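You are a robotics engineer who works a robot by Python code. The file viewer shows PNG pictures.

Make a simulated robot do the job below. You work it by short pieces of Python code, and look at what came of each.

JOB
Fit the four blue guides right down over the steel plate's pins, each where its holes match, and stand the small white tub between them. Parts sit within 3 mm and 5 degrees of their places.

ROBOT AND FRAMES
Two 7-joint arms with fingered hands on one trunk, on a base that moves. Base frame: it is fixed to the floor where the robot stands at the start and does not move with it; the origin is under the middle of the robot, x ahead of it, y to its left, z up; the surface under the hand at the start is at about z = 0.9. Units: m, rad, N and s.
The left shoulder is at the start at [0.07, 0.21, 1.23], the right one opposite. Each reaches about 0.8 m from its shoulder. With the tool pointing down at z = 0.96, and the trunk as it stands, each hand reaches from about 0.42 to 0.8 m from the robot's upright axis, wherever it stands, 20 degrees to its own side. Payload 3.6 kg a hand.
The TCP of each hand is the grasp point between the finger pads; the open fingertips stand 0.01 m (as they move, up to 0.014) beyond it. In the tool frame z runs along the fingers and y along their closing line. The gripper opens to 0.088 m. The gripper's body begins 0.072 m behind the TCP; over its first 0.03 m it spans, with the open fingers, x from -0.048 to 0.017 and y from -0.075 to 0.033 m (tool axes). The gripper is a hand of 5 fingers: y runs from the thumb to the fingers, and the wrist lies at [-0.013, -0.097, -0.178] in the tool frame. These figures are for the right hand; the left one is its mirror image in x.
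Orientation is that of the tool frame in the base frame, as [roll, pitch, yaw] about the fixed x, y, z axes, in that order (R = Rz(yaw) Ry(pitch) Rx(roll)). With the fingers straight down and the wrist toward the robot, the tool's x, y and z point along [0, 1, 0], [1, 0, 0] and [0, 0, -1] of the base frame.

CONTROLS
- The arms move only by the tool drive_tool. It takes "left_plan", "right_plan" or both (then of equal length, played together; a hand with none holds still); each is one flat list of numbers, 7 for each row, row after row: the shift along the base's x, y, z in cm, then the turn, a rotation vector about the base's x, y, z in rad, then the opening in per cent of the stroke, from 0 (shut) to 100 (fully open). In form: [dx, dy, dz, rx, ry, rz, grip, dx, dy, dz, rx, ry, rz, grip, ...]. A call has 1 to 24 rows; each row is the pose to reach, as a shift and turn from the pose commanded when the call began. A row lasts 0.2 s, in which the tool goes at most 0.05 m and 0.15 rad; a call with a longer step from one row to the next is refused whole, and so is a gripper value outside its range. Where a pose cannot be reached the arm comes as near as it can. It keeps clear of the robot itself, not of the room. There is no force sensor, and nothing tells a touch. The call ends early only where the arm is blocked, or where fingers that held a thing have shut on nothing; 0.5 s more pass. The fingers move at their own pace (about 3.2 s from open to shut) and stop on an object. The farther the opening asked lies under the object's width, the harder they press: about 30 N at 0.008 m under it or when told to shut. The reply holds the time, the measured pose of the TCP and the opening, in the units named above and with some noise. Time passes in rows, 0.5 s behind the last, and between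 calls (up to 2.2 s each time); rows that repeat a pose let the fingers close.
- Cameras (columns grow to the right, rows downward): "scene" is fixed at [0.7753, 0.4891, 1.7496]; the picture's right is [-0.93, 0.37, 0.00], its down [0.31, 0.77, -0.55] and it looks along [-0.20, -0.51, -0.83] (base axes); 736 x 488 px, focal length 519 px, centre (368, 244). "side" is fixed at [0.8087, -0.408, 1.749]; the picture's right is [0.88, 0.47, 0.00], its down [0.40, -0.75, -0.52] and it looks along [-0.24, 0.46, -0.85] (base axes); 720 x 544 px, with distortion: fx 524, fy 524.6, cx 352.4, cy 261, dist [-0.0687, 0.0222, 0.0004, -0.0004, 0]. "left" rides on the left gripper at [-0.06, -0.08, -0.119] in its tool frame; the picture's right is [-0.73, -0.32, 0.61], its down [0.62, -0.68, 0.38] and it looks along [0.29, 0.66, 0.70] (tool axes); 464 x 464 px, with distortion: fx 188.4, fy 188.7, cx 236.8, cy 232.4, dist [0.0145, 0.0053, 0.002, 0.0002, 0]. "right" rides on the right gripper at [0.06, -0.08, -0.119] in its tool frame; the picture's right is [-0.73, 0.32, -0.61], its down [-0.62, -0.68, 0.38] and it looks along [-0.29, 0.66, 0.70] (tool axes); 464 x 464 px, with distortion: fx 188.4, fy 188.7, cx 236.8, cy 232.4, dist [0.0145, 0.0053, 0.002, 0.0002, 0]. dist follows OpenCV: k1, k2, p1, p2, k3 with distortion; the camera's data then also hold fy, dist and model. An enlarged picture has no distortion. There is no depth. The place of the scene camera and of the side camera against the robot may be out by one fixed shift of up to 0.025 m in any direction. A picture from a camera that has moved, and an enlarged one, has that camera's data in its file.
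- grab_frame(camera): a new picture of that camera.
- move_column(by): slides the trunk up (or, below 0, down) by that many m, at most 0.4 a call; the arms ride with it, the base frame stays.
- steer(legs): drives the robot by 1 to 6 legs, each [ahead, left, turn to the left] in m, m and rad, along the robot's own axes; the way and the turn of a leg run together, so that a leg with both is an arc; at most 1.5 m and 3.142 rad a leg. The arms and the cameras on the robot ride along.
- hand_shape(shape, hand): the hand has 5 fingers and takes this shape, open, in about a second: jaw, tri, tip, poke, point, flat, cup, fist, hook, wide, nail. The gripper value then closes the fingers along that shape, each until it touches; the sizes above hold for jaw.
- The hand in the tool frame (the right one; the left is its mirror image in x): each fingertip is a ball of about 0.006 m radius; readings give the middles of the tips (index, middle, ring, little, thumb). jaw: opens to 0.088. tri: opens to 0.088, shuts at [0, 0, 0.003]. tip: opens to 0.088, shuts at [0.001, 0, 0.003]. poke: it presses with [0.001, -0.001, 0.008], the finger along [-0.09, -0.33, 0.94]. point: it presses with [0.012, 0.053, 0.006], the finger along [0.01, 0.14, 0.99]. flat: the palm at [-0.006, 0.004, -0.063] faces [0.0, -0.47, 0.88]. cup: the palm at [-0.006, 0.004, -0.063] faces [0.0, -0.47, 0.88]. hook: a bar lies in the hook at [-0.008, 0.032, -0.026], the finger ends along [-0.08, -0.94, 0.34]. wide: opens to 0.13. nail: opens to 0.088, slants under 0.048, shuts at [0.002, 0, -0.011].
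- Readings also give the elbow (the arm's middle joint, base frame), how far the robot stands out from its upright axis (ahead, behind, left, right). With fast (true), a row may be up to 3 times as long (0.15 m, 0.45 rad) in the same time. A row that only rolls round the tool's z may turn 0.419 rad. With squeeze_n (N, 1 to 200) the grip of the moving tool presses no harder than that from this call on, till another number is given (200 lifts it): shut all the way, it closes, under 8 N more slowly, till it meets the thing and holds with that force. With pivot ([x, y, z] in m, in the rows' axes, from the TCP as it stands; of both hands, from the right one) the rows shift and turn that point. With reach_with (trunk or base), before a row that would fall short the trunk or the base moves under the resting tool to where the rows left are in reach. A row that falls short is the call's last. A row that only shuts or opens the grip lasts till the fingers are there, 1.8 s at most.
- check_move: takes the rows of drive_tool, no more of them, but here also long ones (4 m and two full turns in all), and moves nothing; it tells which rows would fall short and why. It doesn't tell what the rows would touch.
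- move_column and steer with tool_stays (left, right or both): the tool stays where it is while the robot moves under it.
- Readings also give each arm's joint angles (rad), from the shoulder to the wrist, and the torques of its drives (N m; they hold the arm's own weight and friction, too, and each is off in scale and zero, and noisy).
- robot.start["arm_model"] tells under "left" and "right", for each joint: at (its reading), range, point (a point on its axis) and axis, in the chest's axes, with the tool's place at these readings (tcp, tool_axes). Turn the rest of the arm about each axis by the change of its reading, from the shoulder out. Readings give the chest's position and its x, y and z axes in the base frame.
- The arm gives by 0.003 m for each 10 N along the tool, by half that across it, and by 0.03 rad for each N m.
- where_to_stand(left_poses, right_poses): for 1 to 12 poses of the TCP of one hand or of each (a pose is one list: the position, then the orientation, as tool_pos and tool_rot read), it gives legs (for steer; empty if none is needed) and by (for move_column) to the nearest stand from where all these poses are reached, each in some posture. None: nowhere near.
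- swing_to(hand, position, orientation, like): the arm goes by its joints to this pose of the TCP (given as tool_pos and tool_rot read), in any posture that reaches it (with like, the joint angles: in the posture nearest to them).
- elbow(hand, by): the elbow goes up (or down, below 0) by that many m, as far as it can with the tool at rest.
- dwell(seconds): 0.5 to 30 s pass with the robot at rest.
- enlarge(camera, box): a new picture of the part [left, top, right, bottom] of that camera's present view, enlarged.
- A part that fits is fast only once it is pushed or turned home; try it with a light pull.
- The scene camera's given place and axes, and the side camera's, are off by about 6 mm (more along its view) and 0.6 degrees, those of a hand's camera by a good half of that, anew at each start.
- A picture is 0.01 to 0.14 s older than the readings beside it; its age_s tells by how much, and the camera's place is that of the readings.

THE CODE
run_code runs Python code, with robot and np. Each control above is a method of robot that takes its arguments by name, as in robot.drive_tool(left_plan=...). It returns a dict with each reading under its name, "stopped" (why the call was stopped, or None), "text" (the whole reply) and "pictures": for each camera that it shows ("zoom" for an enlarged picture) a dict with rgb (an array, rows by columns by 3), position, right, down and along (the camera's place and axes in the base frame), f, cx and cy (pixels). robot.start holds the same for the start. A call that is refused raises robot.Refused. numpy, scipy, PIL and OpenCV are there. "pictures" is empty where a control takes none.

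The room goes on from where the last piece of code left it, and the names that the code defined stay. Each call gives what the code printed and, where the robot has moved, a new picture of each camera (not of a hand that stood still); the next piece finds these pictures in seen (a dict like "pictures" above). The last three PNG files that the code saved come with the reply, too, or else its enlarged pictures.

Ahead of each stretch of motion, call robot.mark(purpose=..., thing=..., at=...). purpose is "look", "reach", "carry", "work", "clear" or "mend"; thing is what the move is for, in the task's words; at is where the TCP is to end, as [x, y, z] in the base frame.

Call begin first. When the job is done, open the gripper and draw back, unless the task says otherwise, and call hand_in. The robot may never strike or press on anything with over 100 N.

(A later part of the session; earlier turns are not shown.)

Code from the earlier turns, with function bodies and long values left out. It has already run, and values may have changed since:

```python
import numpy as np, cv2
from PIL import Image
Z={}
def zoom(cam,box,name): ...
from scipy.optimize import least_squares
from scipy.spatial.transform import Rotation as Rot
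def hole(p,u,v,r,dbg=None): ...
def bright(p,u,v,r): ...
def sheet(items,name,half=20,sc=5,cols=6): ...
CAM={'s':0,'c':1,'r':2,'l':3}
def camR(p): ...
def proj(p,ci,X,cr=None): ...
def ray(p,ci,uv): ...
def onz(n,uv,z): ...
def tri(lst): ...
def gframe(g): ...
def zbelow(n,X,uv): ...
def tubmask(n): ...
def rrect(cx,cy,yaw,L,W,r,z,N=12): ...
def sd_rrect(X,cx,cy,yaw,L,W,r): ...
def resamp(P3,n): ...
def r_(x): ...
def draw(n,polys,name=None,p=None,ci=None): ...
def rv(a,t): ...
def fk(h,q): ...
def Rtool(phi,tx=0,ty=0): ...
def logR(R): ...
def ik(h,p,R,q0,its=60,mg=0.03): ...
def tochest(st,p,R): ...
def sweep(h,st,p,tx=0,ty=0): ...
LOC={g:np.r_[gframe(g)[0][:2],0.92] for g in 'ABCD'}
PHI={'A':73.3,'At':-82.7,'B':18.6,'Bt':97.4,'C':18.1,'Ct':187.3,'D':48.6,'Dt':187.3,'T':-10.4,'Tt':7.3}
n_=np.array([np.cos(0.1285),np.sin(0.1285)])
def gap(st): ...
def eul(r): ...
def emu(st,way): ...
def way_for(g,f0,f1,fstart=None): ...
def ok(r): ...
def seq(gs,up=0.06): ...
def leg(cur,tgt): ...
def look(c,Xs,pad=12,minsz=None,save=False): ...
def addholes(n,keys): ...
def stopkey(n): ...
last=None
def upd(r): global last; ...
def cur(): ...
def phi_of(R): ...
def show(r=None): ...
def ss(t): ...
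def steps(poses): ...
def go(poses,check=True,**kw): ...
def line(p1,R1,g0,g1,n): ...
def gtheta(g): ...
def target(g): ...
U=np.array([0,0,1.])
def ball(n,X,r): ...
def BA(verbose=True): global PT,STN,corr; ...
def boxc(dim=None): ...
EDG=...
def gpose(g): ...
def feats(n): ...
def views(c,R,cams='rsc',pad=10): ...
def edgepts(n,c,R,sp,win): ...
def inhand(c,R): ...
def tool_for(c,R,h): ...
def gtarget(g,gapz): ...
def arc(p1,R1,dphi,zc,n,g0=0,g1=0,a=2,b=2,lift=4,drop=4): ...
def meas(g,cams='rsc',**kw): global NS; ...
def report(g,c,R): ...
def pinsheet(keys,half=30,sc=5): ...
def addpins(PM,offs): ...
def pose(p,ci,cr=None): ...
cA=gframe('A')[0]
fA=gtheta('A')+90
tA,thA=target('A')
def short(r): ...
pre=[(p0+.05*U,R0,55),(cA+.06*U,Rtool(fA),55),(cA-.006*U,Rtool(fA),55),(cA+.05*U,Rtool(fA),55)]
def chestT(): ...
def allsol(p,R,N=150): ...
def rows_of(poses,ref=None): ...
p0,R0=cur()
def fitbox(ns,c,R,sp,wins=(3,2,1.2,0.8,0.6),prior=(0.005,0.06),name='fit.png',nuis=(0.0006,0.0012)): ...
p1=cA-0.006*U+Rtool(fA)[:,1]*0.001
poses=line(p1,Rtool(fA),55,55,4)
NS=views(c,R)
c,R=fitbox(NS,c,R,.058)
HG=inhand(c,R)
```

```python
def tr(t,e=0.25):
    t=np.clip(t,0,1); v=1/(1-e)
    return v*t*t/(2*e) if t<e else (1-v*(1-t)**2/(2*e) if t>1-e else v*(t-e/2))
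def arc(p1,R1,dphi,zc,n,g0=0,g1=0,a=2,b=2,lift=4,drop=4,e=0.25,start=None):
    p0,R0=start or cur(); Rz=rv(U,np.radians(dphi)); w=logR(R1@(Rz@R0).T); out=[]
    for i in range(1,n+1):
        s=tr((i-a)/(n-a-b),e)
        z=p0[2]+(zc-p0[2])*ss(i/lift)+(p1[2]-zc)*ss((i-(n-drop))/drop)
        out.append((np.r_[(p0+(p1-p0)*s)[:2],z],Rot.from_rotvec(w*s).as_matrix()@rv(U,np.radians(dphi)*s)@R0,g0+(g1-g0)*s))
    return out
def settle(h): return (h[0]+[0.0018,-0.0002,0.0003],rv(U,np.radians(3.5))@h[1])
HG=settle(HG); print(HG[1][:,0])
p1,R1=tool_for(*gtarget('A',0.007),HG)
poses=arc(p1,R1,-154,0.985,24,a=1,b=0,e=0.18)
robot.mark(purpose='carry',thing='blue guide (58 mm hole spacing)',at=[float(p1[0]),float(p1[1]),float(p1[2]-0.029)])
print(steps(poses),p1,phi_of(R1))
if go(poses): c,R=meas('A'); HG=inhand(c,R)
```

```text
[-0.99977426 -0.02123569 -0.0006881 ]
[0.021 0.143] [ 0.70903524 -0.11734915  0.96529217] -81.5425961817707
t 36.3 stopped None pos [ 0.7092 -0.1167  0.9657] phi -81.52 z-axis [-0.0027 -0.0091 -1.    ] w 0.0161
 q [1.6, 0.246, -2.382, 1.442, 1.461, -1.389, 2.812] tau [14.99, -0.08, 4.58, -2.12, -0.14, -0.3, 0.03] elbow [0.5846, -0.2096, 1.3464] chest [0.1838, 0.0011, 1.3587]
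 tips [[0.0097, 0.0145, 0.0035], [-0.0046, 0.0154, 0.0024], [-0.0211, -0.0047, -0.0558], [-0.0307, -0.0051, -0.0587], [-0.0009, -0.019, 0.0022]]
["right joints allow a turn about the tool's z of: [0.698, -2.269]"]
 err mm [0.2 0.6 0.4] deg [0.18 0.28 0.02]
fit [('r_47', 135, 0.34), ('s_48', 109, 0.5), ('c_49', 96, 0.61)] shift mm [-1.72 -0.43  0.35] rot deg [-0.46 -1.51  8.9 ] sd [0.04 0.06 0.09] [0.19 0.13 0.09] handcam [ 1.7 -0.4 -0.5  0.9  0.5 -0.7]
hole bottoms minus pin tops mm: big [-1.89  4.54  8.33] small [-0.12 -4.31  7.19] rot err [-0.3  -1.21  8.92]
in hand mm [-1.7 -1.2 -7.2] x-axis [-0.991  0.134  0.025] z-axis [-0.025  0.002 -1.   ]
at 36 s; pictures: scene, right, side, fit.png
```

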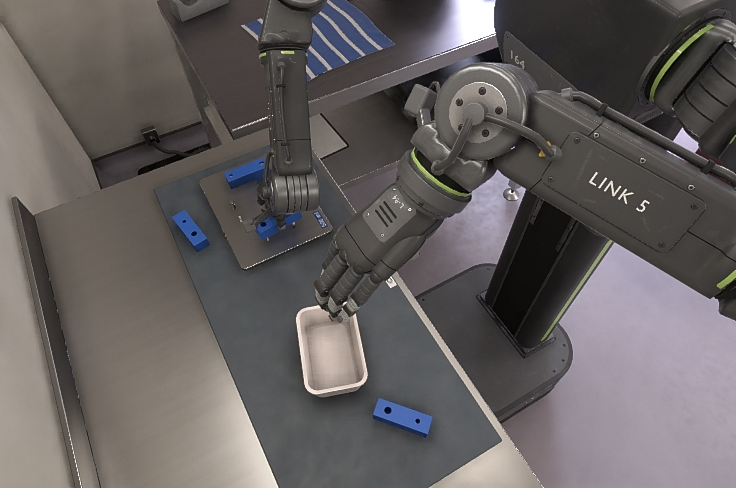

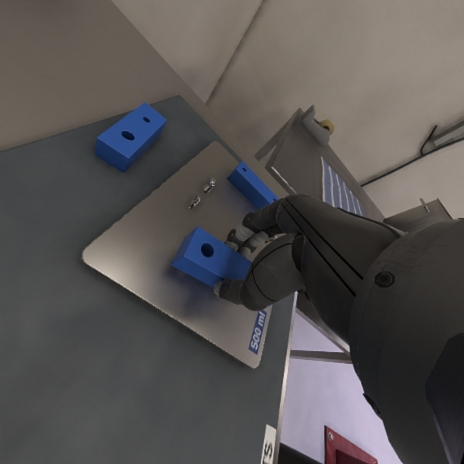

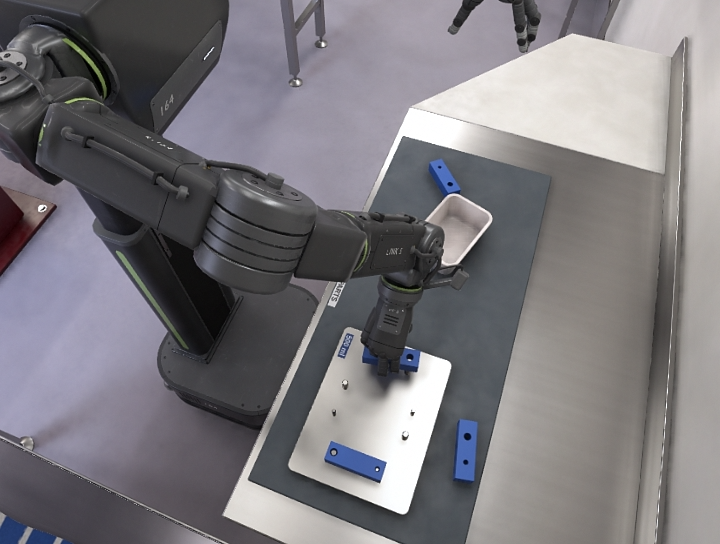

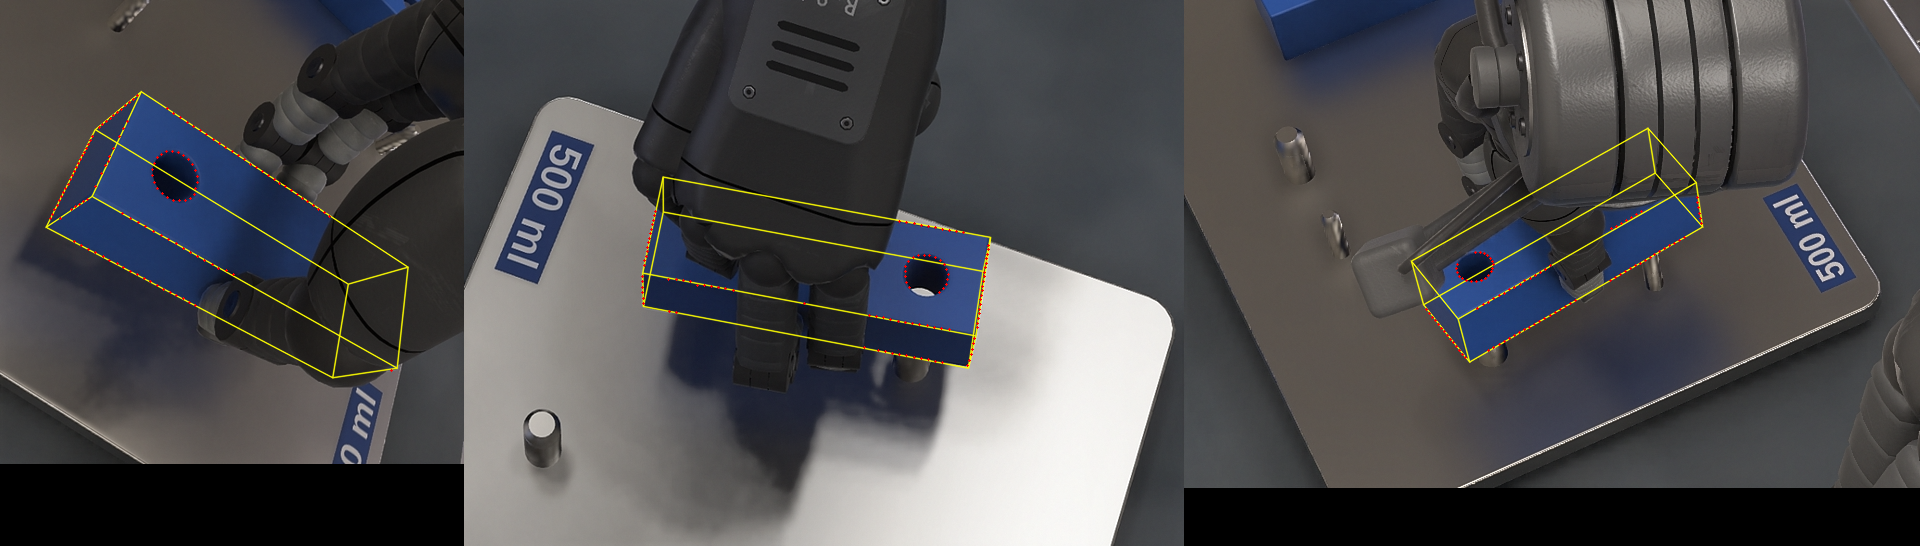

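```python
n=look('r',[PT['Cb'],PT['Cs']]); addholes(n,['Cb','Cs']); addholes('r_39',['Ab']); s=BA()
c,R=fitbox(NS,c,R,.058,name=None); report('A',c,R); HG=inhand(c,R)
p1,R1=tool_for(*gtarget('A',0.002),HG); pd,_=tool_for(*gtarget('A',-0.024),HG)
chk=robot.check_move(right_plan=rows_of([(p1,R1,0),(pd,R1,0)])); print(short(chk),phi_of(R1))
if ok(chk):
    poses=line(p1,R1,0,0,4); print(steps(poses)); go(poses)
    c,R=meas('A'); HG=inhand(c,R)
```

```text
r_50 Cb [-7.   5.3] [43.6 82.4] 67.7
r_50 Cs [-5.8  4.6] [22.  46.2] 37.9
r_39 Ab [1.9 4.2] [45.7 50.5] 49.5
rms px 0.20542159292726256 max 0.683228687551491 sd z,x,y [0.0007 0.0003 0.0003] fix [-0.3 -1.1  0.2 -1.2 -0.5  0.8  0.4  0.4  0.   1. ]
moved p1 [ 0.0004  0.0004 -0.0003] z guide top 0.9325 pin top 0.9408
[[-0.0084  0.0034  0.0098  0.0024 -0.0055  0.0021]
 [ 0.0083 -0.0038  0.0134  0.0036  0.0002  0.006 ]
 [ 0.0015 -0.0013 -0.0058  0.0004  0.0013  0.007 ]
 [-0.0014 -0.0006  0.0047 -0.002  -0.0007  0.0028]]
[[-0.02 -0.07 -0.13  0.1   0.55  0.03]
 [-0.    0.06  0.15 -0.22 -0.6   0.14]
 [ 0.11 -0.07 -0.01  0.58  0.18 -0.66]
 [-0.04 -0.33  0.04  0.66 -0.06  0.19]
 [-0.26  0.41  0.14 -0.75 -0.59 -0.41]
 [ 0.06 -0.42 -0.11  0.58  0.49  0.12]
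 [-0.03  0.3   0.   -1.07 -0.25  0.7 ]
 [-0.02  0.24 -0.01 -0.38 -0.03 -0.07]
 [ 0.21 -0.33 -0.05  0.76  0.36  0.58]]
fit [('r_47', 135, 0.35), ('s_48', 110, 0.48), ('c_49', 96, 0.64)] shift mm [ 0.32  0.36 -0.31] rot deg [-0.01 -0.07 -0.03] sd [0.04 0.05 0.09] [0.19 0.13 0.08] handcam [ 1.   0.5 -1.   0.4 -0.  -0.9]
hole bottoms minus pin tops mm: big [-1.87  4.54  8.34] small [-0.14 -4.34  7.13] rot err [-0.32 -1.28  8.95]
in hand mm [-1.3 -1.5 -6.9] x-axis [-0.991  0.133  0.026] z-axis [-0.026  0.001 -1.   ]
OK -90.45783965092055
[0.002 0.054]
t 37.5 stopped None pos [ 0.71   -0.1171  0.9598] phi -90.40 z-axis [-0.029  -0.0014 -0.9996] w 0.0168
 q [1.588, 0.211, -2.402, 1.332, 1.607, -1.393, 2.824] tau [15.38, 0.61, 4.35, -2.57, -0.13, -0.31, 0.13] elbow [0.5879, -0.2028, 1.3388] chest [0.1843, 0.001, 1.3568]
 tips [[0.0075, 0.0147, 0.0043], [-0.0081, 0.0139, 0.0038], [-0.0211, -0.0047, -0.0558], [-0.0307, -0.0051, -0.0587], [0.0037, -0.0204, 0.0027]]
["right joints allow a turn about the tool's z of: [0.524, -2.443]"]
 err mm [-0.4 -0.  -0.1] deg [-0.01  0.18  0.06]
fit [('r_51', 100, 0.67), ('s_52', 79, 0.4), ('c_53', 112, 0.26)] shift mm [ 2.75  0.84 -0.18] rot deg [ -1.52   1.67 -13.  ] sd [0.04 0.05 0.08] [0.21 0.13 0.08] handcam [-0.6  0.1 -1.3  0.2 -0.6 -0.6]
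hole bottoms minus pin tops mm: big [ 1.69 -6.27  0.77] small [1.44 6.81 2.65] rot err [ -1.51   1.85 -12.94]
in hand mm [ 1.4 -2.4 -6.8] x-axis [-0.996 -0.094 -0.004] z-axis [ 0.006 -0.021 -1.   ]
at 37 s; pictures: scene, right, side, fit.png
```

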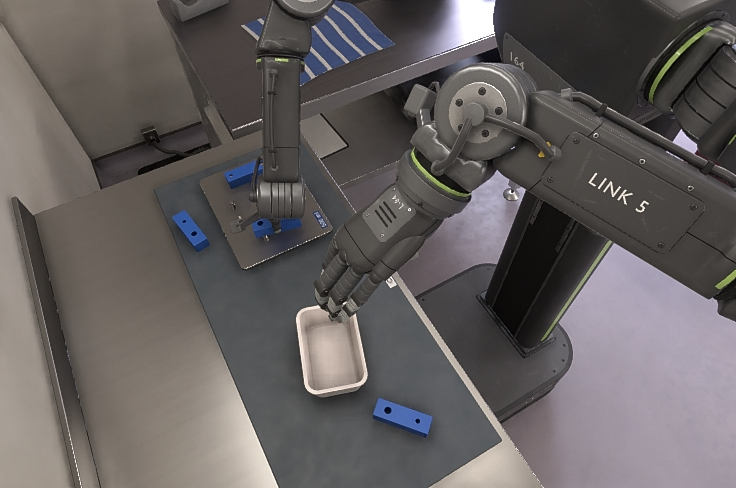

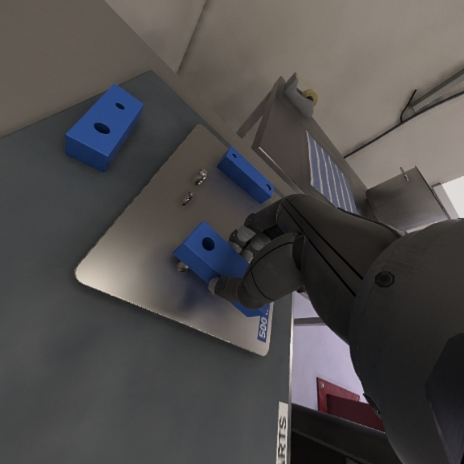

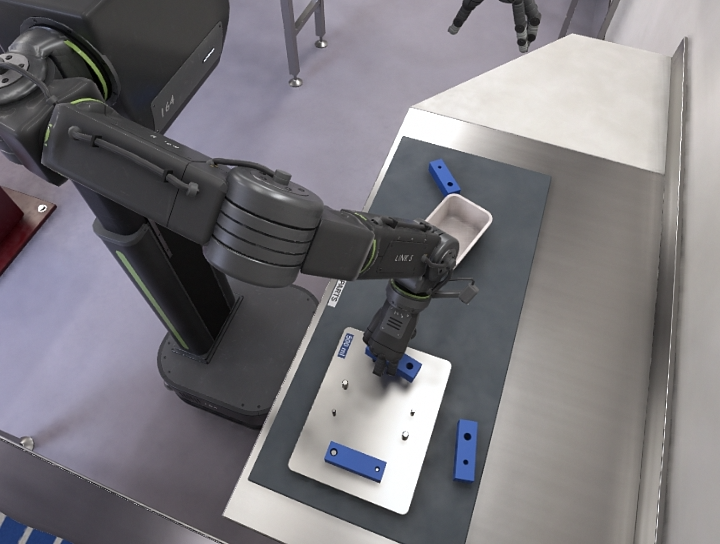

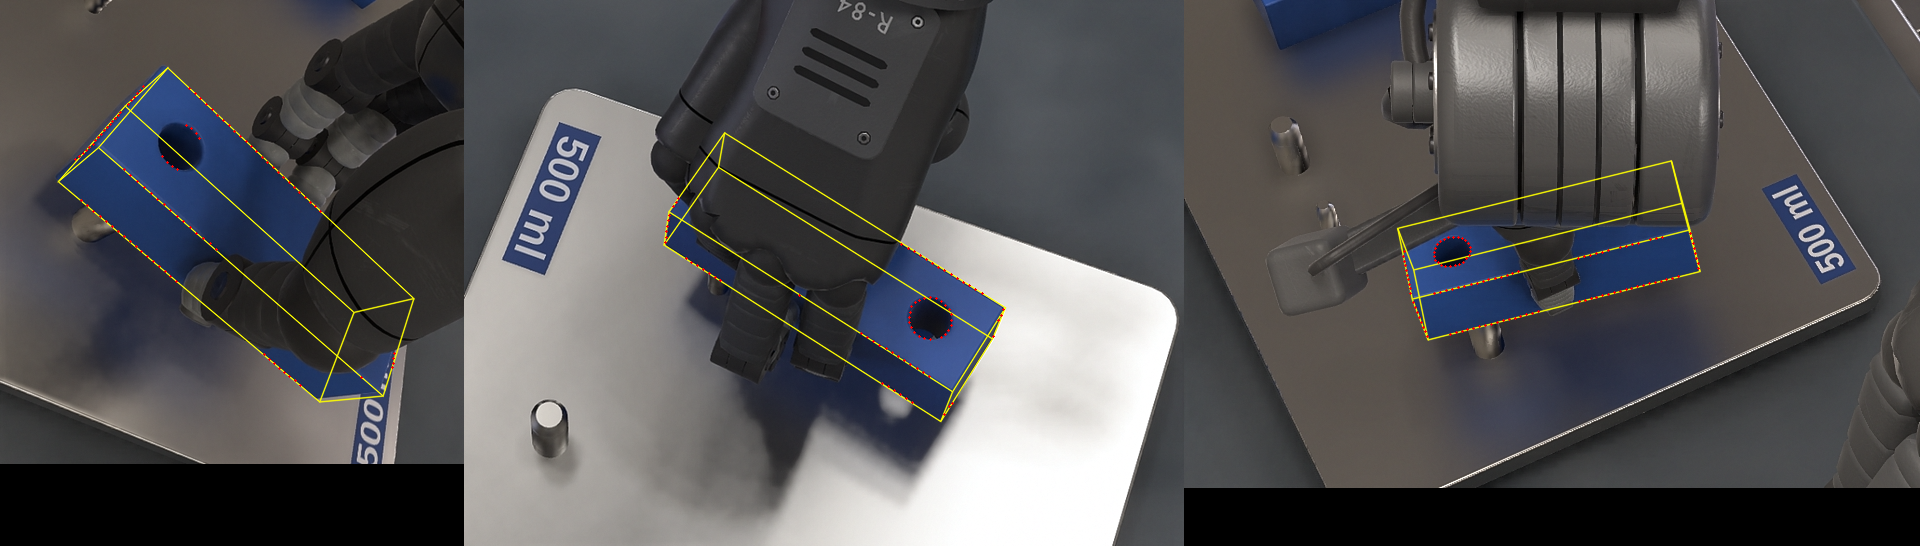

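```python
for i in range(3):
    ns=views(c,R,'rsc',pad=14)
    for n in ns:
        cc,RR=fitbox([n],c,R,.058,name=None,nuis=(1e-5,1e-5)); print('   ',n,'age',Z[n]['age_s'])
print(robot.grab_frame(camera='right')['text'])
```

```text
fit [('r_54', 103, 0.22)] shift mm [ 0.26 -1.64 -1.01] rot deg [ 0.19  0.   -0.14] sd [0.14 0.23 0.33] [0.27 0.26 0.17] handcam [ 0.  0. -0. -0.  0. -0.]
    r_54 age 0.034
fit [('s_55', 80, 0.37)] shift mm [-0.12  0.85 -2.4 ] rot deg [ 0.24 -0.01  0.08] sd [0.15 0.52 1.38] [0.4  0.38 0.18] handcam [ 0. -0.  0.  0. -0.  0.]
    s_55 age 0.053
fit [('c_56', 113, 0.22)] shift mm [0.02 0.18 0.23] rot deg [-0.26  0.05  0.04] sd [0.09 1.09 1.42] [0.4  0.58 0.45] handcam [-0.  0. -0.  0.  0.  0.]
    c_56 age 0.061
fit [('r_57', 103, 0.19)] shift mm [ 0.26 -1.63 -1.01] rot deg [ 0.13 -0.01 -0.13] sd [0.14 0.23 0.32] [0.27 0.26 0.16] handcam [ 0.  0. -0. -0.  0. -0.]
    r_57 age 0.034
fit [('s_58', 79, 0.36)] shift mm [-0.15  0.93 -2.61] rot deg [ 0.31 -0.04  0.09] sd [0.15 0.53 1.4 ] [0.4  0.39 0.18] handcam [ 0.  0. -0.  0. -0.  0.]
    s_58 age 0.053
fit [('c_59', 112, 0.21)] shift mm [0.02 0.17 0.22] rot deg [-0.25  0.    0.08] sd [0.09 1.09 1.42] [0.4  0.57 0.44] handcam [0. 0. 0. 0. 0. 0.]
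    c_59 age 0.061
fit [('r_60', 104, 0.21)] shift mm [ 0.26 -1.63 -0.99] rot deg [ 0.18  0.01 -0.12] sd [0.14 0.23 0.32] [0.27 0.26 0.16] handcam [ 0.  0. -0. -0.  0. -0.]
    r_60 age 0.034
fit [('s_61', 79, 0.34)] shift mm [-0.13  0.92 -2.58] rot deg [0.27 0.03 0.08] sd [0.14 0.52 1.39] [0.4  0.39 0.18] handcam [ 0.  0. -0.  0. -0. -0.]
    s_61 age 0.053
fit [('c_62', 113, 0.22)] shift mm [0.02 0.17 0.22] rot deg [-0.27  0.05  0.05] sd [0.09 1.09 1.42] [0.4  0.58 0.45] handcam [-0.  0. -0.  0.  0. -0.]
    c_62 age 0.061
taken
at 37 s; pictures: 317_zoom.png, 319_zoom.png, 321_zoom.png
```

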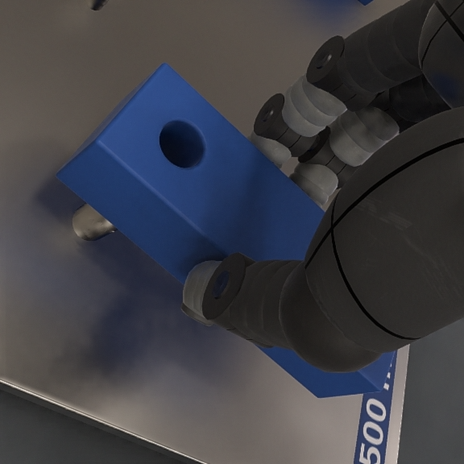

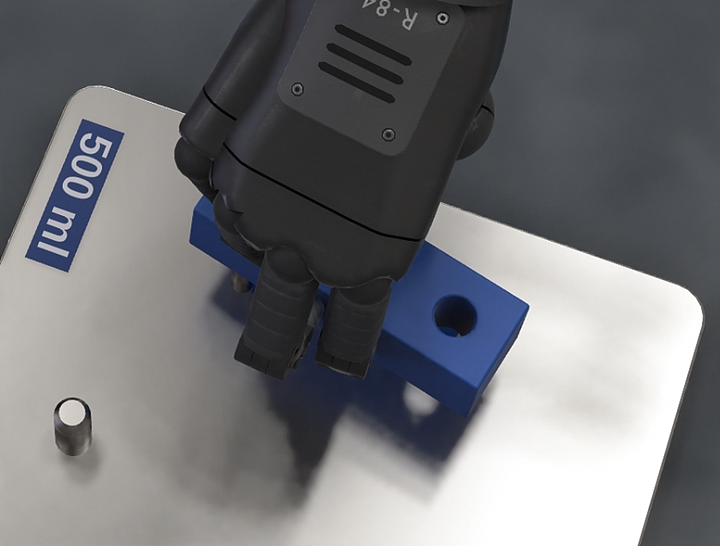

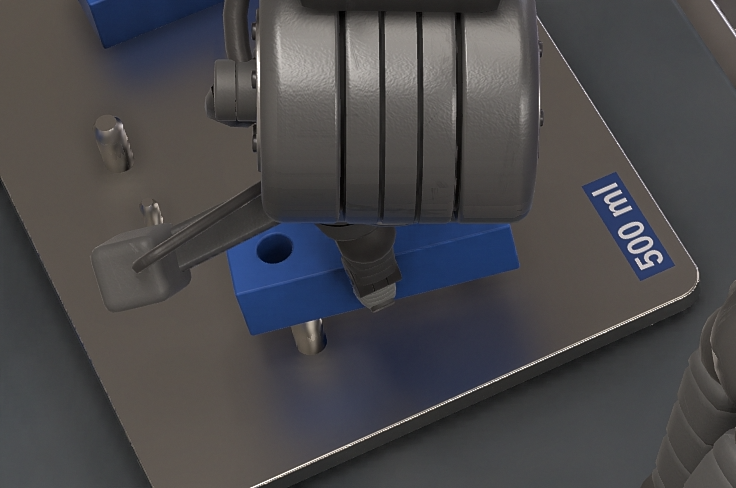

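```python
Hm=(HG[0]*[0.5,0.8,1],rv(U,np.radians(-2.5))@HG[1]); print(Hm[1][:,0])
p1,R1=tool_for(*gtarget('A',0.003),Hm)
poses=line(p1,R1,0,0,5); print(steps(poses)); go(poses,squeeze_n=12)
HG=Hm; c,R=meas('A',nuis=(0.001,0.0012)); HG=inhand(c,R)
```

```text
[-0.99873233 -0.05019663 -0.00374489]
[0.    0.055]
t 38.9 stopped None pos [ 0.709  -0.1171  0.9606] phi -80.02 z-axis [ 0.0051  0.0228 -0.9997] w 0.0193
 q [1.632, 0.243, -2.433, 1.473, 1.47, -1.312, 2.819] tau [15.95, 0.93, 4.01, -1.92, -0.23, -0.14, 0.08] elbow [0.5852, -0.2073, 1.3528] chest [0.1841, 0.0008, 1.3568]
 tips [[0.0075, 0.0147, 0.0043], [-0.0071, 0.0159, 0.0027], [-0.0211, -0.0047, -0.0558], [-0.0307, -0.0051, -0.0587], [0.0007, -0.0194, 0.003]]
["right joints allow a turn about the tool's z of: [0.698, -4.363]"]
 err mm [ 0.1  0.3 -0.4] deg [ 0.06 -0.23 -0.09]
fit [('r_63', 109, 0.27), ('s_64', 67, 0.37), ('c_65', 101, 0.31)] shift mm [-1.26 -1.06  0.1 ] rot deg [ 1.55 -0.55  2.73] sd [0.05 0.06 0.08] [0.2  0.13 0.09] handcam [ 1.3  0.9 -1.4 -0.4  0.3  0.4]
hole bottoms minus pin tops mm: big [-0.98  1.21  3.21] small [-0.69 -1.43  2.19] rot err [ 1.62 -0.78  2.64]
in hand mm [-0.7 -1.1 -6.9] x-axis [-1.    -0.002  0.009] z-axis [-0.009  0.004 -1.   ]
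at 39 s; pictures: scene, right, side, fit.png
```

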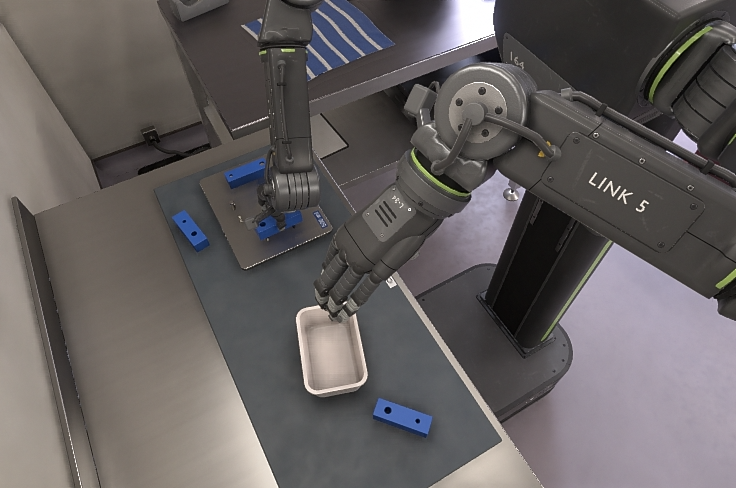

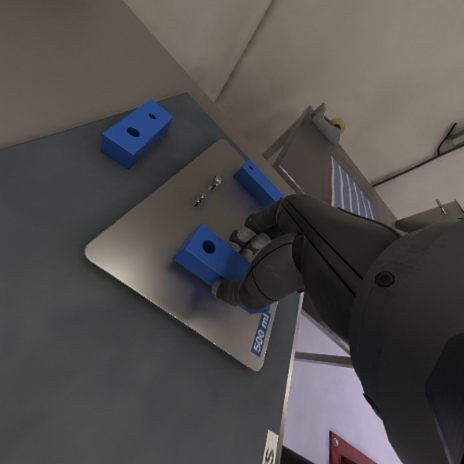

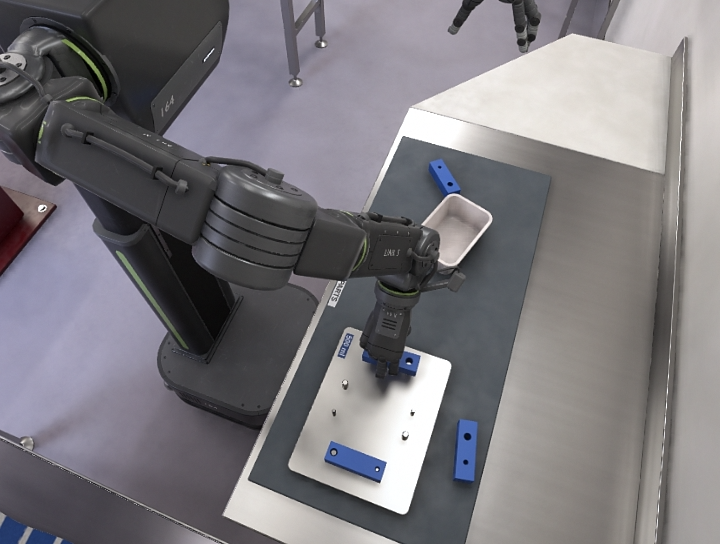

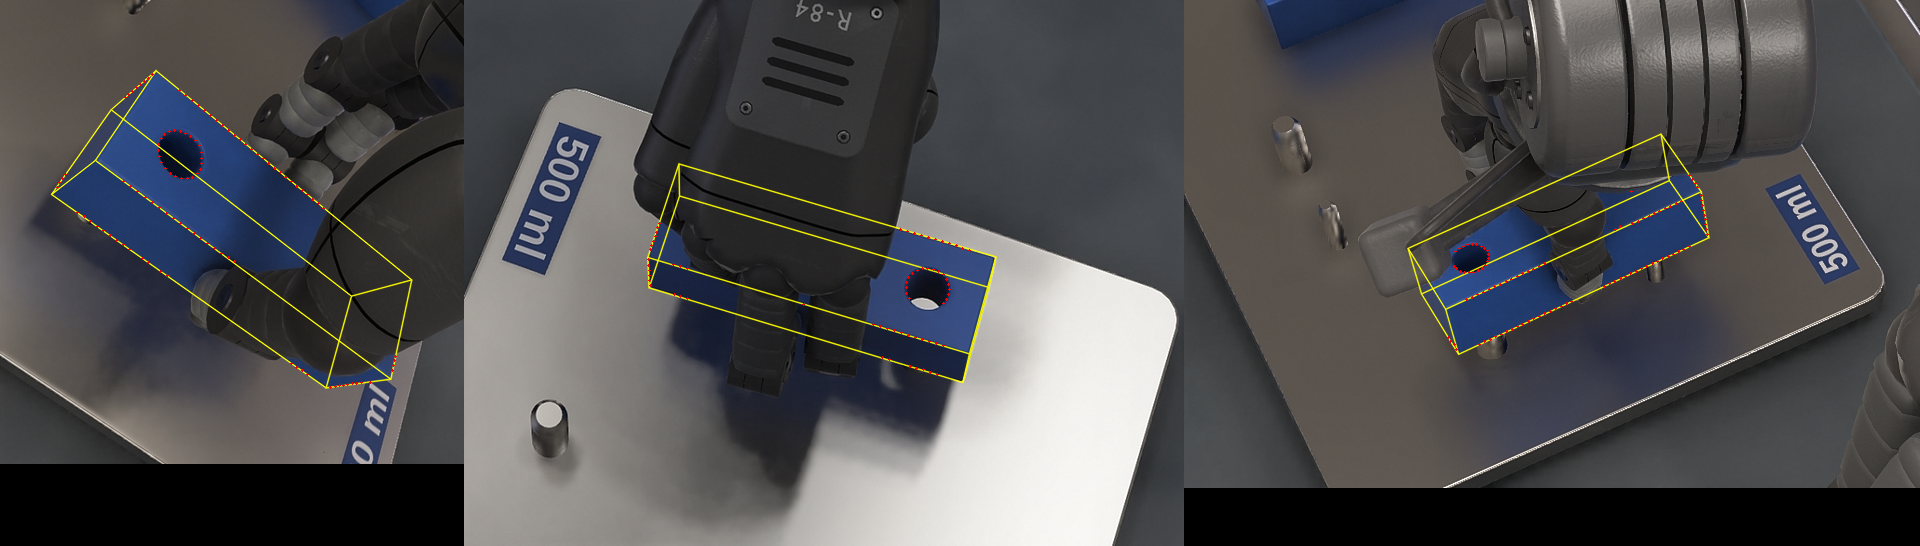

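```python
def approach(g,gap0,gap1,n=3):
    pa,R1=tool_for(*gtarget(g,gap0),HG); pb,_=tool_for(*gtarget(g,gap1),HG)
    return [(pa,R1,0)]+[(pa+(pb-pa)*ss(i/n),R1,0) for i in range(1,n+1)]
poses=approach('A',0.002,-0.0015,2); print(steps(poses)); go(poses)
c,R=meas('A',nuis=(0.001,0.0012)); HG=inhand(c,R)
```

```text
[0.002 0.056]
t 39.9 stopped None pos [ 0.7106 -0.1184  0.9563] phi -82.89 z-axis [-0.0092 -0.0068 -0.9999] w 0.0193
 q [1.595, 0.206, -2.436, 1.388, 1.52, -1.34, 2.805] tau [15.91, 0.47, 4.16, -2.0, -0.2, -0.32, 0.1] elbow [0.5873, -0.201, 1.3463] chest [0.184, -0.0003, 1.3628]
 tips [[0.0075, 0.0147, 0.0043], [-0.0071, 0.0159, 0.0027], [-0.0211, -0.0047, -0.0558], [-0.0307, -0.0051, -0.0587], [0.0007, -0.0194, 0.003]]
["right joints allow a turn about the tool's z of: [0.698, -2.269]"]
 err mm [ 0.6 -1.9 -0.1] deg [-0.09  0.06 -0.22]
fit [('r_66', 97, 0.31), ('s_67', 69, 0.43), ('c_68', 90, 0.33)] shift mm [0.09 1.66 0.38] rot deg [0.23 0.13 0.22] sd [0.05 0.06 0.09] [0.2  0.14 0.09] handcam [ 1.2  0.4 -1.9 -0.2  0.3  0.3]
hole bottoms minus pin tops mm: big [ 0.67 -0.12 -1.33] small [ 0.56 -0.13 -1.16] rot err [ 0.15  0.19 -0.01]
in hand mm [-0.4 -2.7 -7.3] x-axis [-1.     0.001  0.007] z-axis [-0.007  0.009 -1.   ]
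at 40 s; pictures: scene, right, side, fit.png
```

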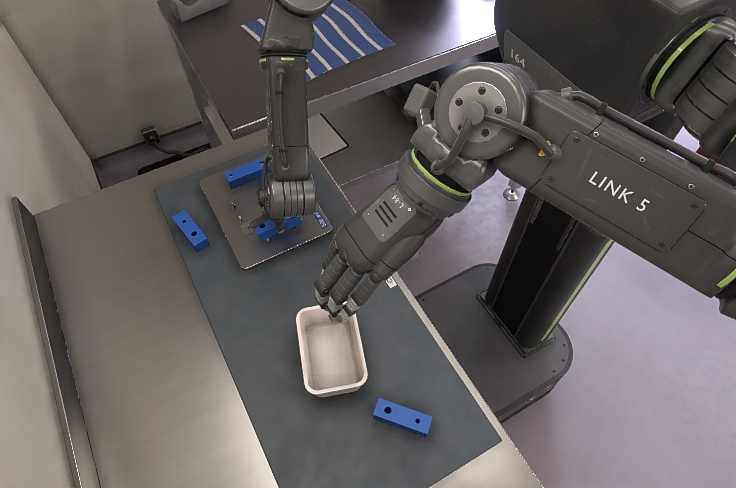

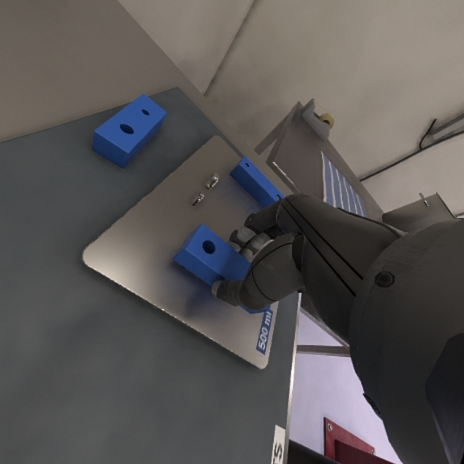

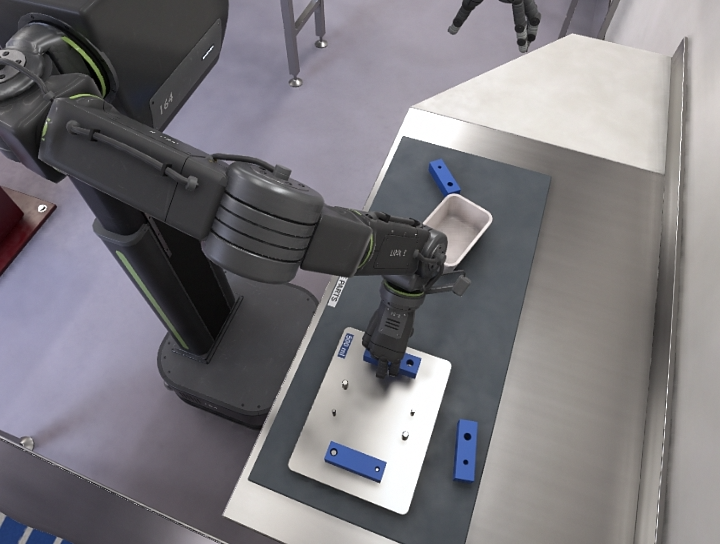

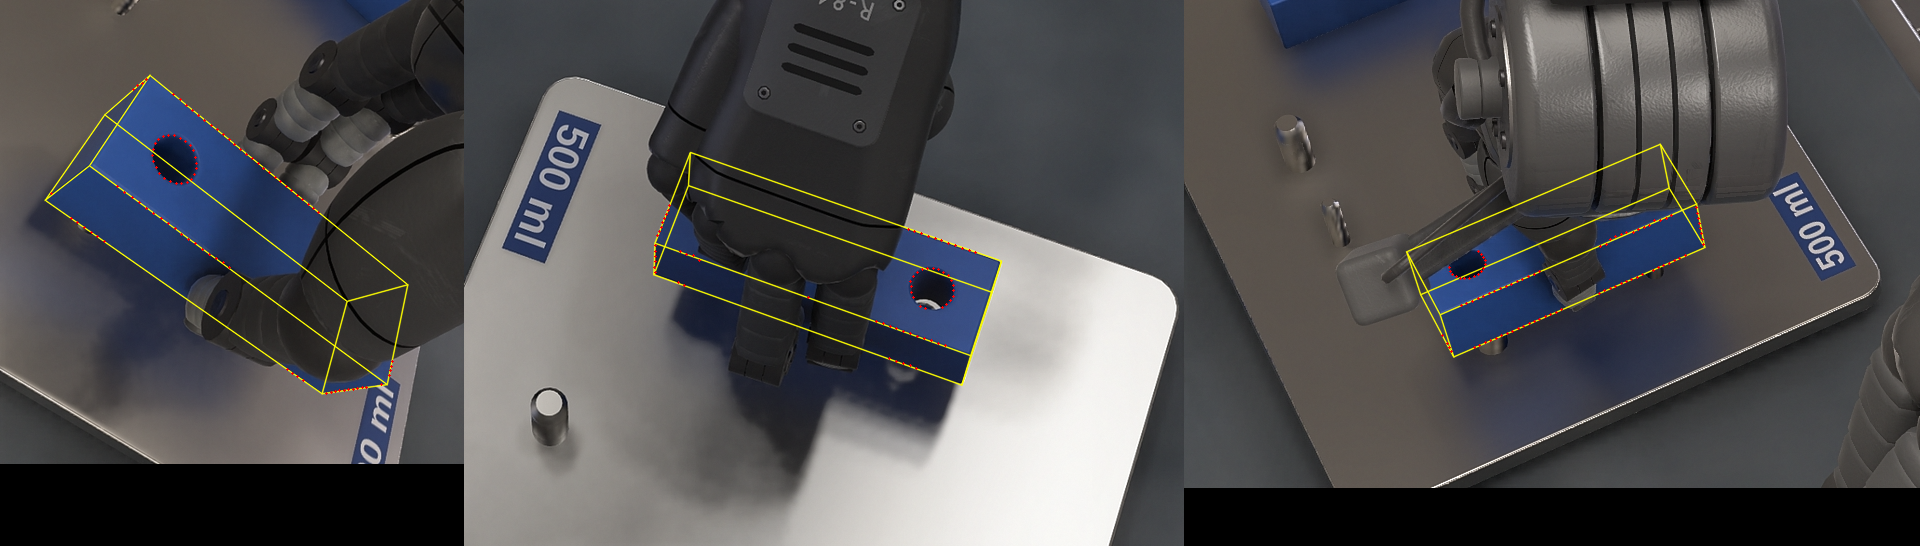

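```python
p0,R0=cur(); p1=p0+[-0.0005,0.0008,-0.022]
robot.mark(purpose='work',thing='blue guide (58 mm hole spacing)',at=[float(x) for x in p1])
go(line(p1,R0,0,0,6))
c,R=meas('A',nuis=(0.001,0.0012)); inhand(c,R);
```

```text
t 41.4 stopped None pos [ 0.7107 -0.1173  0.9356] phi -82.89 z-axis [-0.0082 -0.0067 -0.9999] w 0.0194
 q [1.536, 0.187, -2.438, 1.328, 1.501, -1.323, 2.801] tau [13.48, -0.2, 3.74, -1.92, -0.04, 0.15, -0.04] elbow [0.5864, -0.1938, 1.3286] chest [0.1834, 0.0009, 1.3617]
 tips [[0.0075, 0.0147, 0.0043], [-0.0071, 0.0159, 0.0027], [-0.0211, -0.0047, -0.0558], [-0.0307, -0.0051, -0.0587], [0.0007, -0.0194, 0.003]]
["right joints allow a turn about the tool's z of: [0.698, -4.189]"]
 err mm [0.6 0.3 1.3] deg [ 0.01 -0.06  0.  ]
fit [('r_69', 93, 0.33), ('s_70', 64, 0.42), ('c_71', 47, 0.44)] shift mm [-0.81 -0.41  0.63] rot deg [-0.64 -0.04  0.04] sd [0.06 0.08 0.15] [0.26 0.19 0.12] handcam [ 0.2  0.5 -1.4 -0.2  0.   0.5]
hole bottoms minus pin tops mm: big [ -0.01   0.32 -21.39] small [ -0.12   0.27 -21.24] rot err [-0.48  0.09  0.03]
in hand mm [-1.3 -2.4 -7.9] x-axis [-1.     0.002  0.006] z-axis [-0.006 -0.003 -1.   ]
at 41 s; pictures: scene, right, side, fit.png
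```

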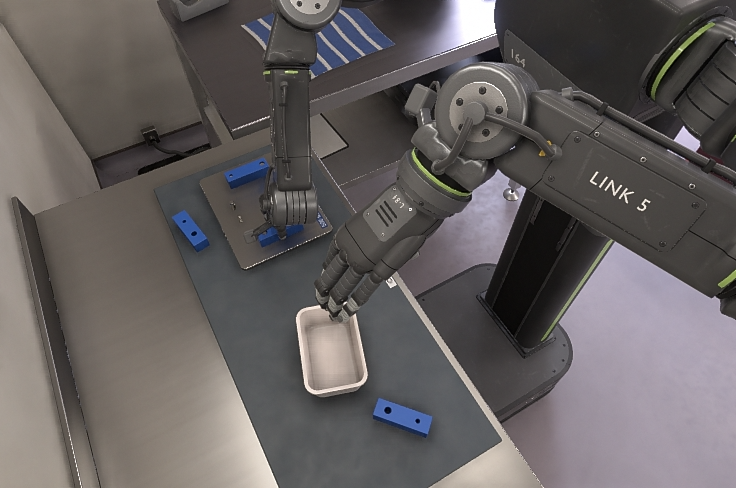

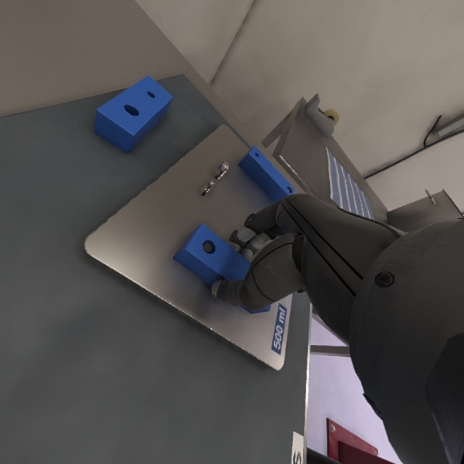

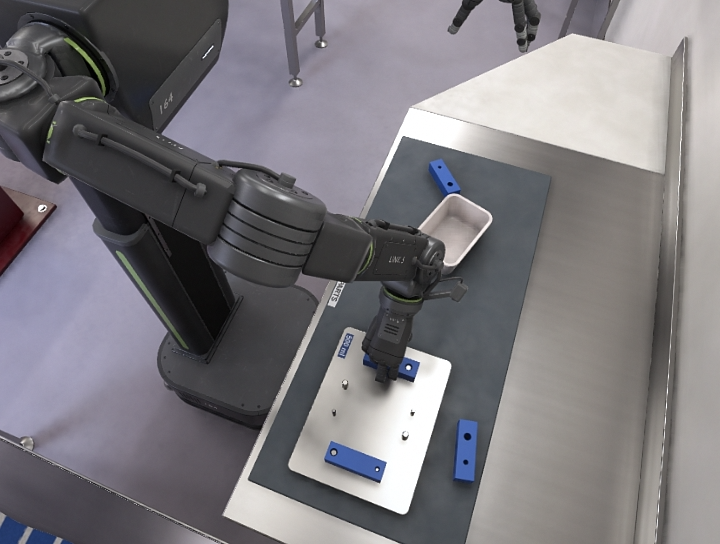

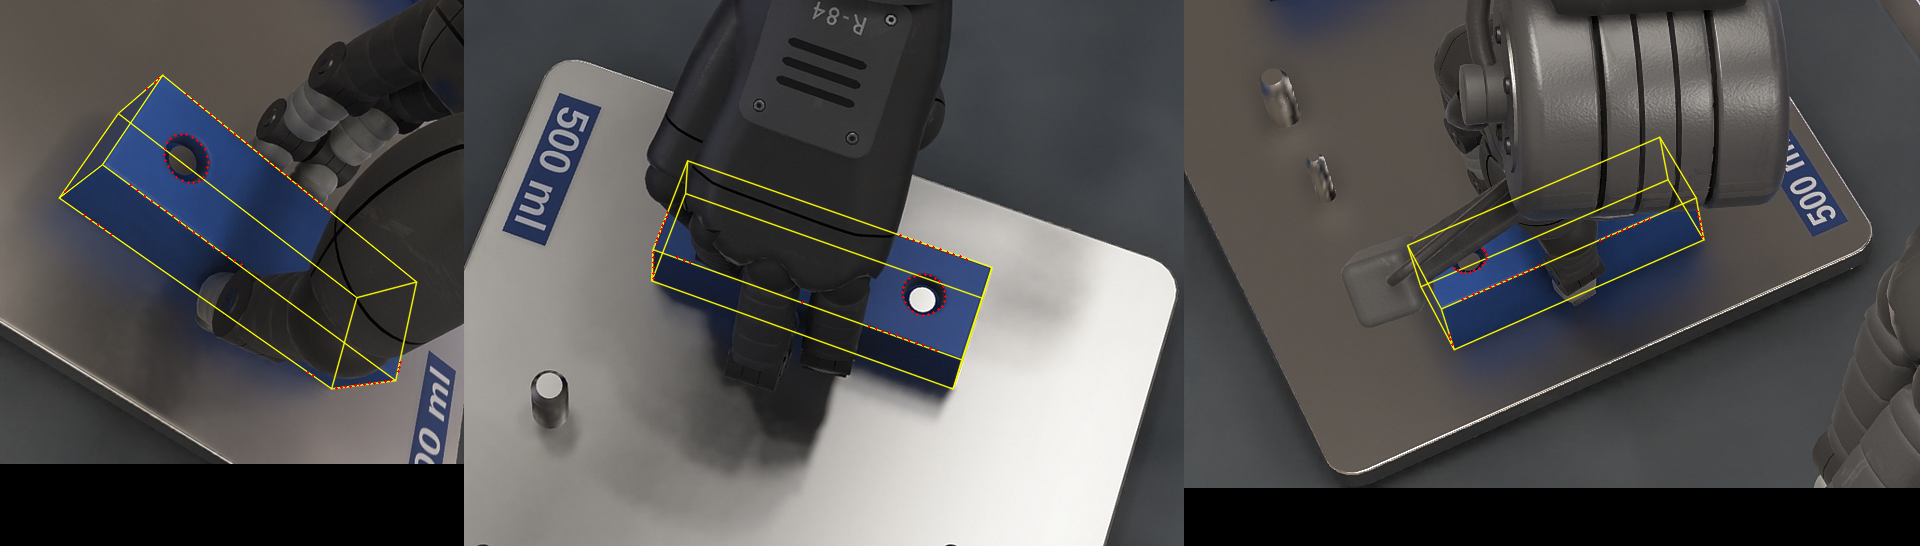

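```python
def stand_now():
    cp,cR=chestT(); hd=np.arctan2(cR[1,0],cR[0,0]); b=cp-rv(U,hd)@[0.006,0,0]; return np.array([b[0],b[1],hd,cp[2]])
def emu(st,way):
    s0=stand_now(); Rb=rv(U,s0[2]-st[2])
    return robot.check_move(right_plan=rows_of([(Rb@(np.array(p)-[st[0],st[1],st[3]])+[s0[0],s0[1],s0[3]],Rb@R,55) for p,R in way]))
for g in 'CD':
    LOC[g]=gframe(g)[0]-.007*U; LOC[g+'t']=target(g)[0]-.007*U
LOC['Tt']=np.r_[np.mean([target(g)[0] for g in 'ABCD'],0)[:2],0.955]; LOC['T'][2]=0.945
PHI['Ct']=PHI['Dt']=195
def seq(gs,up=0.05):
    w=[];V=np.array([0,0,up]); lst=None
    for g in gs:
        f0,f1=PHI[g],PHI[g+'t']; V2=V*(1.6 if g in 'DT' else 1)
        if lst is not None: w.append(((lst[0]+LOC[g])/2+1.6*V,Rtool((lst[1]+f0)/2)))
        w+=[(LOC[g]+V2,Rtool(f0)),(LOC[g],Rtool(f0)),(LOC[g]+V2,Rtool(f0)),((LOC[g]+LOC[g+'t'])/2+V2,Rtool((f0+f1)/2)),(LOC[g+'t']+V*.8,Rtool(f1)),(LOC[g+'t'],Rtool(f1)),(LOC[g+'t']+V*.8,Rtool(f1))]
        lst=(LOC[g+'t'],f1)
    return w
print(stand_now())
for hd in (15,25,32,40):
    for y in (-0.08,-0.03):
        for gp in (0.035,0.055):
            st=[0.2,y,np.radians(hd),1.36]; st[0]+=(gap(st)[0]-gp)/n_[0]
            print(hd,np.round(st,3),short(emu(st,seq('CDT'))))
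```

```text
[0.17745841 0.00006483 0.13964853 1.3617    ]
15 [ 0.264 -0.08   0.262  1.36 ] row 9: joint 3, 5 at its end ; short by 0.121 m and 0.628 
15 [ 0.243 -0.08   0.262  1.36 ] row 10: the arm would meet the robot's body; short by 0.042 m and 0.0 
15 [ 0.257 -0.03   0.262  1.36 ] row 9: joint 3, 5 at its end ; short by 0.121 m and 0.628 
15 [ 0.237 -0.03   0.262  1.36 ] row 9: joint 3, 5 at its end ; short by 0.112 m and 0.576 
25 [ 0.246 -0.08   0.436  1.36 ] row 9: joint 3, 5 at its end ; short by 0.14 m and 0.733 
25 [ 0.226 -0.08   0.436  1.36 ] row 9: joint 3, 5 at its end ; short by 0.13 m and 0.681 
25 [ 0.24  -0.03   0.436  1.36 ] OK
25 [ 0.22  -0.03   0.436  1.36 ] OK
32 [ 0.237 -0.08   0.559  1.36 ] OK
32 [ 0.217 -0.08   0.559  1.36 ] OK
32 [ 0.231 -0.03   0.559  1.36 ] OK
32 [ 0.211 -0.03   0.559  1.36 ] OK
40 [ 0.23  -0.08   0.698  1.36 ] OK
40 [ 0.21  -0.08   0.698  1.36 ] OK
40 [ 0.224 -0.03   0.698  1.36 ] OK
40 [ 0.204 -0.03   0.698  1.36 ] OK
at 41 s; pictures: scene, side
```

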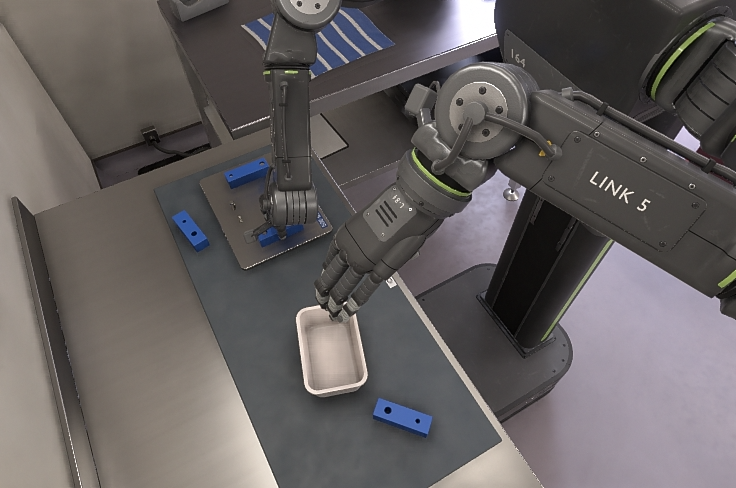

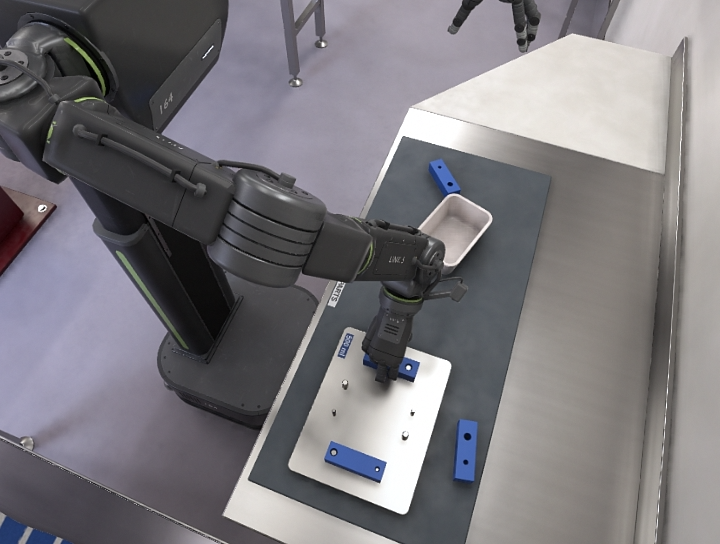

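```python
p0,R0=cur()
robot.mark(purpose='clear',thing='blue guide (58 mm hole spacing)',at=[float(x) for x in p0+0.05*U])
upd(robot.drive_tool(right_plan=[0,0,0,0,0,0,50])); show()
cC=gframe('C')[0]; fC=gtheta('C')+90
robot.mark(purpose='reach',thing='blue guide (38 mm hole spacing)',at=[float(x) for x in cC-0.006*U])
if last['right_gripper_width']>0.036:
    poses=arc(cC+0.048*U,Rtool(fC),fC-phi_of(R0),0.987,18,g0=55,g1=55,a=2,b=0,e=0.22,lift=3); print(steps(poses))
    if go(poses):
        r=upd(robot.steer(legs=[leg(stand_now()[:3],[0.215,-0.045,np.radians(35)])],tool_stays='right')); show(); print(stand_now(),gap(stand_now()))
        c,R=gpose('C'); NS=views(c,R); c,R=fitbox(NS,c,R,.038,nuis=(0.001,0.0012))
```

```text
t 43.3 stopped None pos [ 0.7104 -0.117   0.9349] phi -82.89 z-axis [-0.0092 -0.0068 -0.9999] w 0.0443
 q [1.534, 0.187, -2.438, 1.326, 1.499, -1.321, 2.803] tau [15.38, 0.36, 3.7, -2.11, -0.17, -0.21, 0.05] elbow [0.5823, -0.1919, 1.3257] chest [0.1839, 0.0009, 1.3616]
 tips [[0.008, 0.028, 0.0036], [-0.0067, 0.0278, 0.0037], [-0.0205, -0.006, -0.0464], [-0.031, -0.0058, -0.0533], [0.0, -0.0295, 0.003]]
[0.025 0.141]
t 48.1 stopped None pos [ 0.8675 -0.1844  0.9797] phi 17.66 z-axis [ 0.0003 -0.003  -1.    ] w 0.0481
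 q [1.447, 0.672, -2.094, 1.126, 1.333, -0.387, 0.597] tau [16.08, 1.7, 5.12, -1.83, -0.11, 0.57, 0.09] elbow [0.5512, -0.3319, 1.3153] chest [0.1848, 0.0005, 1.362]
 tips [[0.0073, 0.0294, 0.0025], [-0.0072, 0.0301, 0.0041], [-0.0205, -0.006, -0.0464], [-0.0307, -0.0062, -0.0526], [-0.0005, -0.0314, 0.0027]]
["right joints allow a turn about the tool's z of: [0.0, 0.0]"]
 err mm [-0.9  0.  -0.8] deg [-0.17 -0.02 -0.29]
t 52.5 stopped None pos [ 0.8683 -0.1833  0.9801] phi 18.12 z-axis [-0.0007  0.004  -1.    ] w 0.0481
 q [1.363, 1.466, -2.012, 1.717, 0.656, -0.504, 1.211] tau [7.22, 2.73, 5.78, -0.76, -0.16, 0.33, 0.08] elbow [0.612, -0.39, 1.3346] chest [0.2182, -0.0435, 1.3602]
 tips [[0.0073, 0.0294, 0.0025], [-0.0072, 0.0301, 0.0041], [-0.0205, -0.006, -0.0464], [-0.0307, -0.0062, -0.0526], [-0.0005, -0.0314, 0.0027]]
[ 0.21329022 -0.04694878  0.61235623  1.3602    ] (0.052, 0.183)
fit [('r_72', 168, 0.19), ('s_73', 100, 0.35), ('c_74', 157, 0.28)] shift mm [-0.03 -0.02  0.1 ] rot deg [ 0.09 -0.19 -0.03] sd [0.04 0.04 0.07] [0.11 0.14 0.06] handcam [ 0.2 -1.3 -2.   0.  -0.1  0.1]
at 53 s; pictures: scene, right, left, side, fit.png
```

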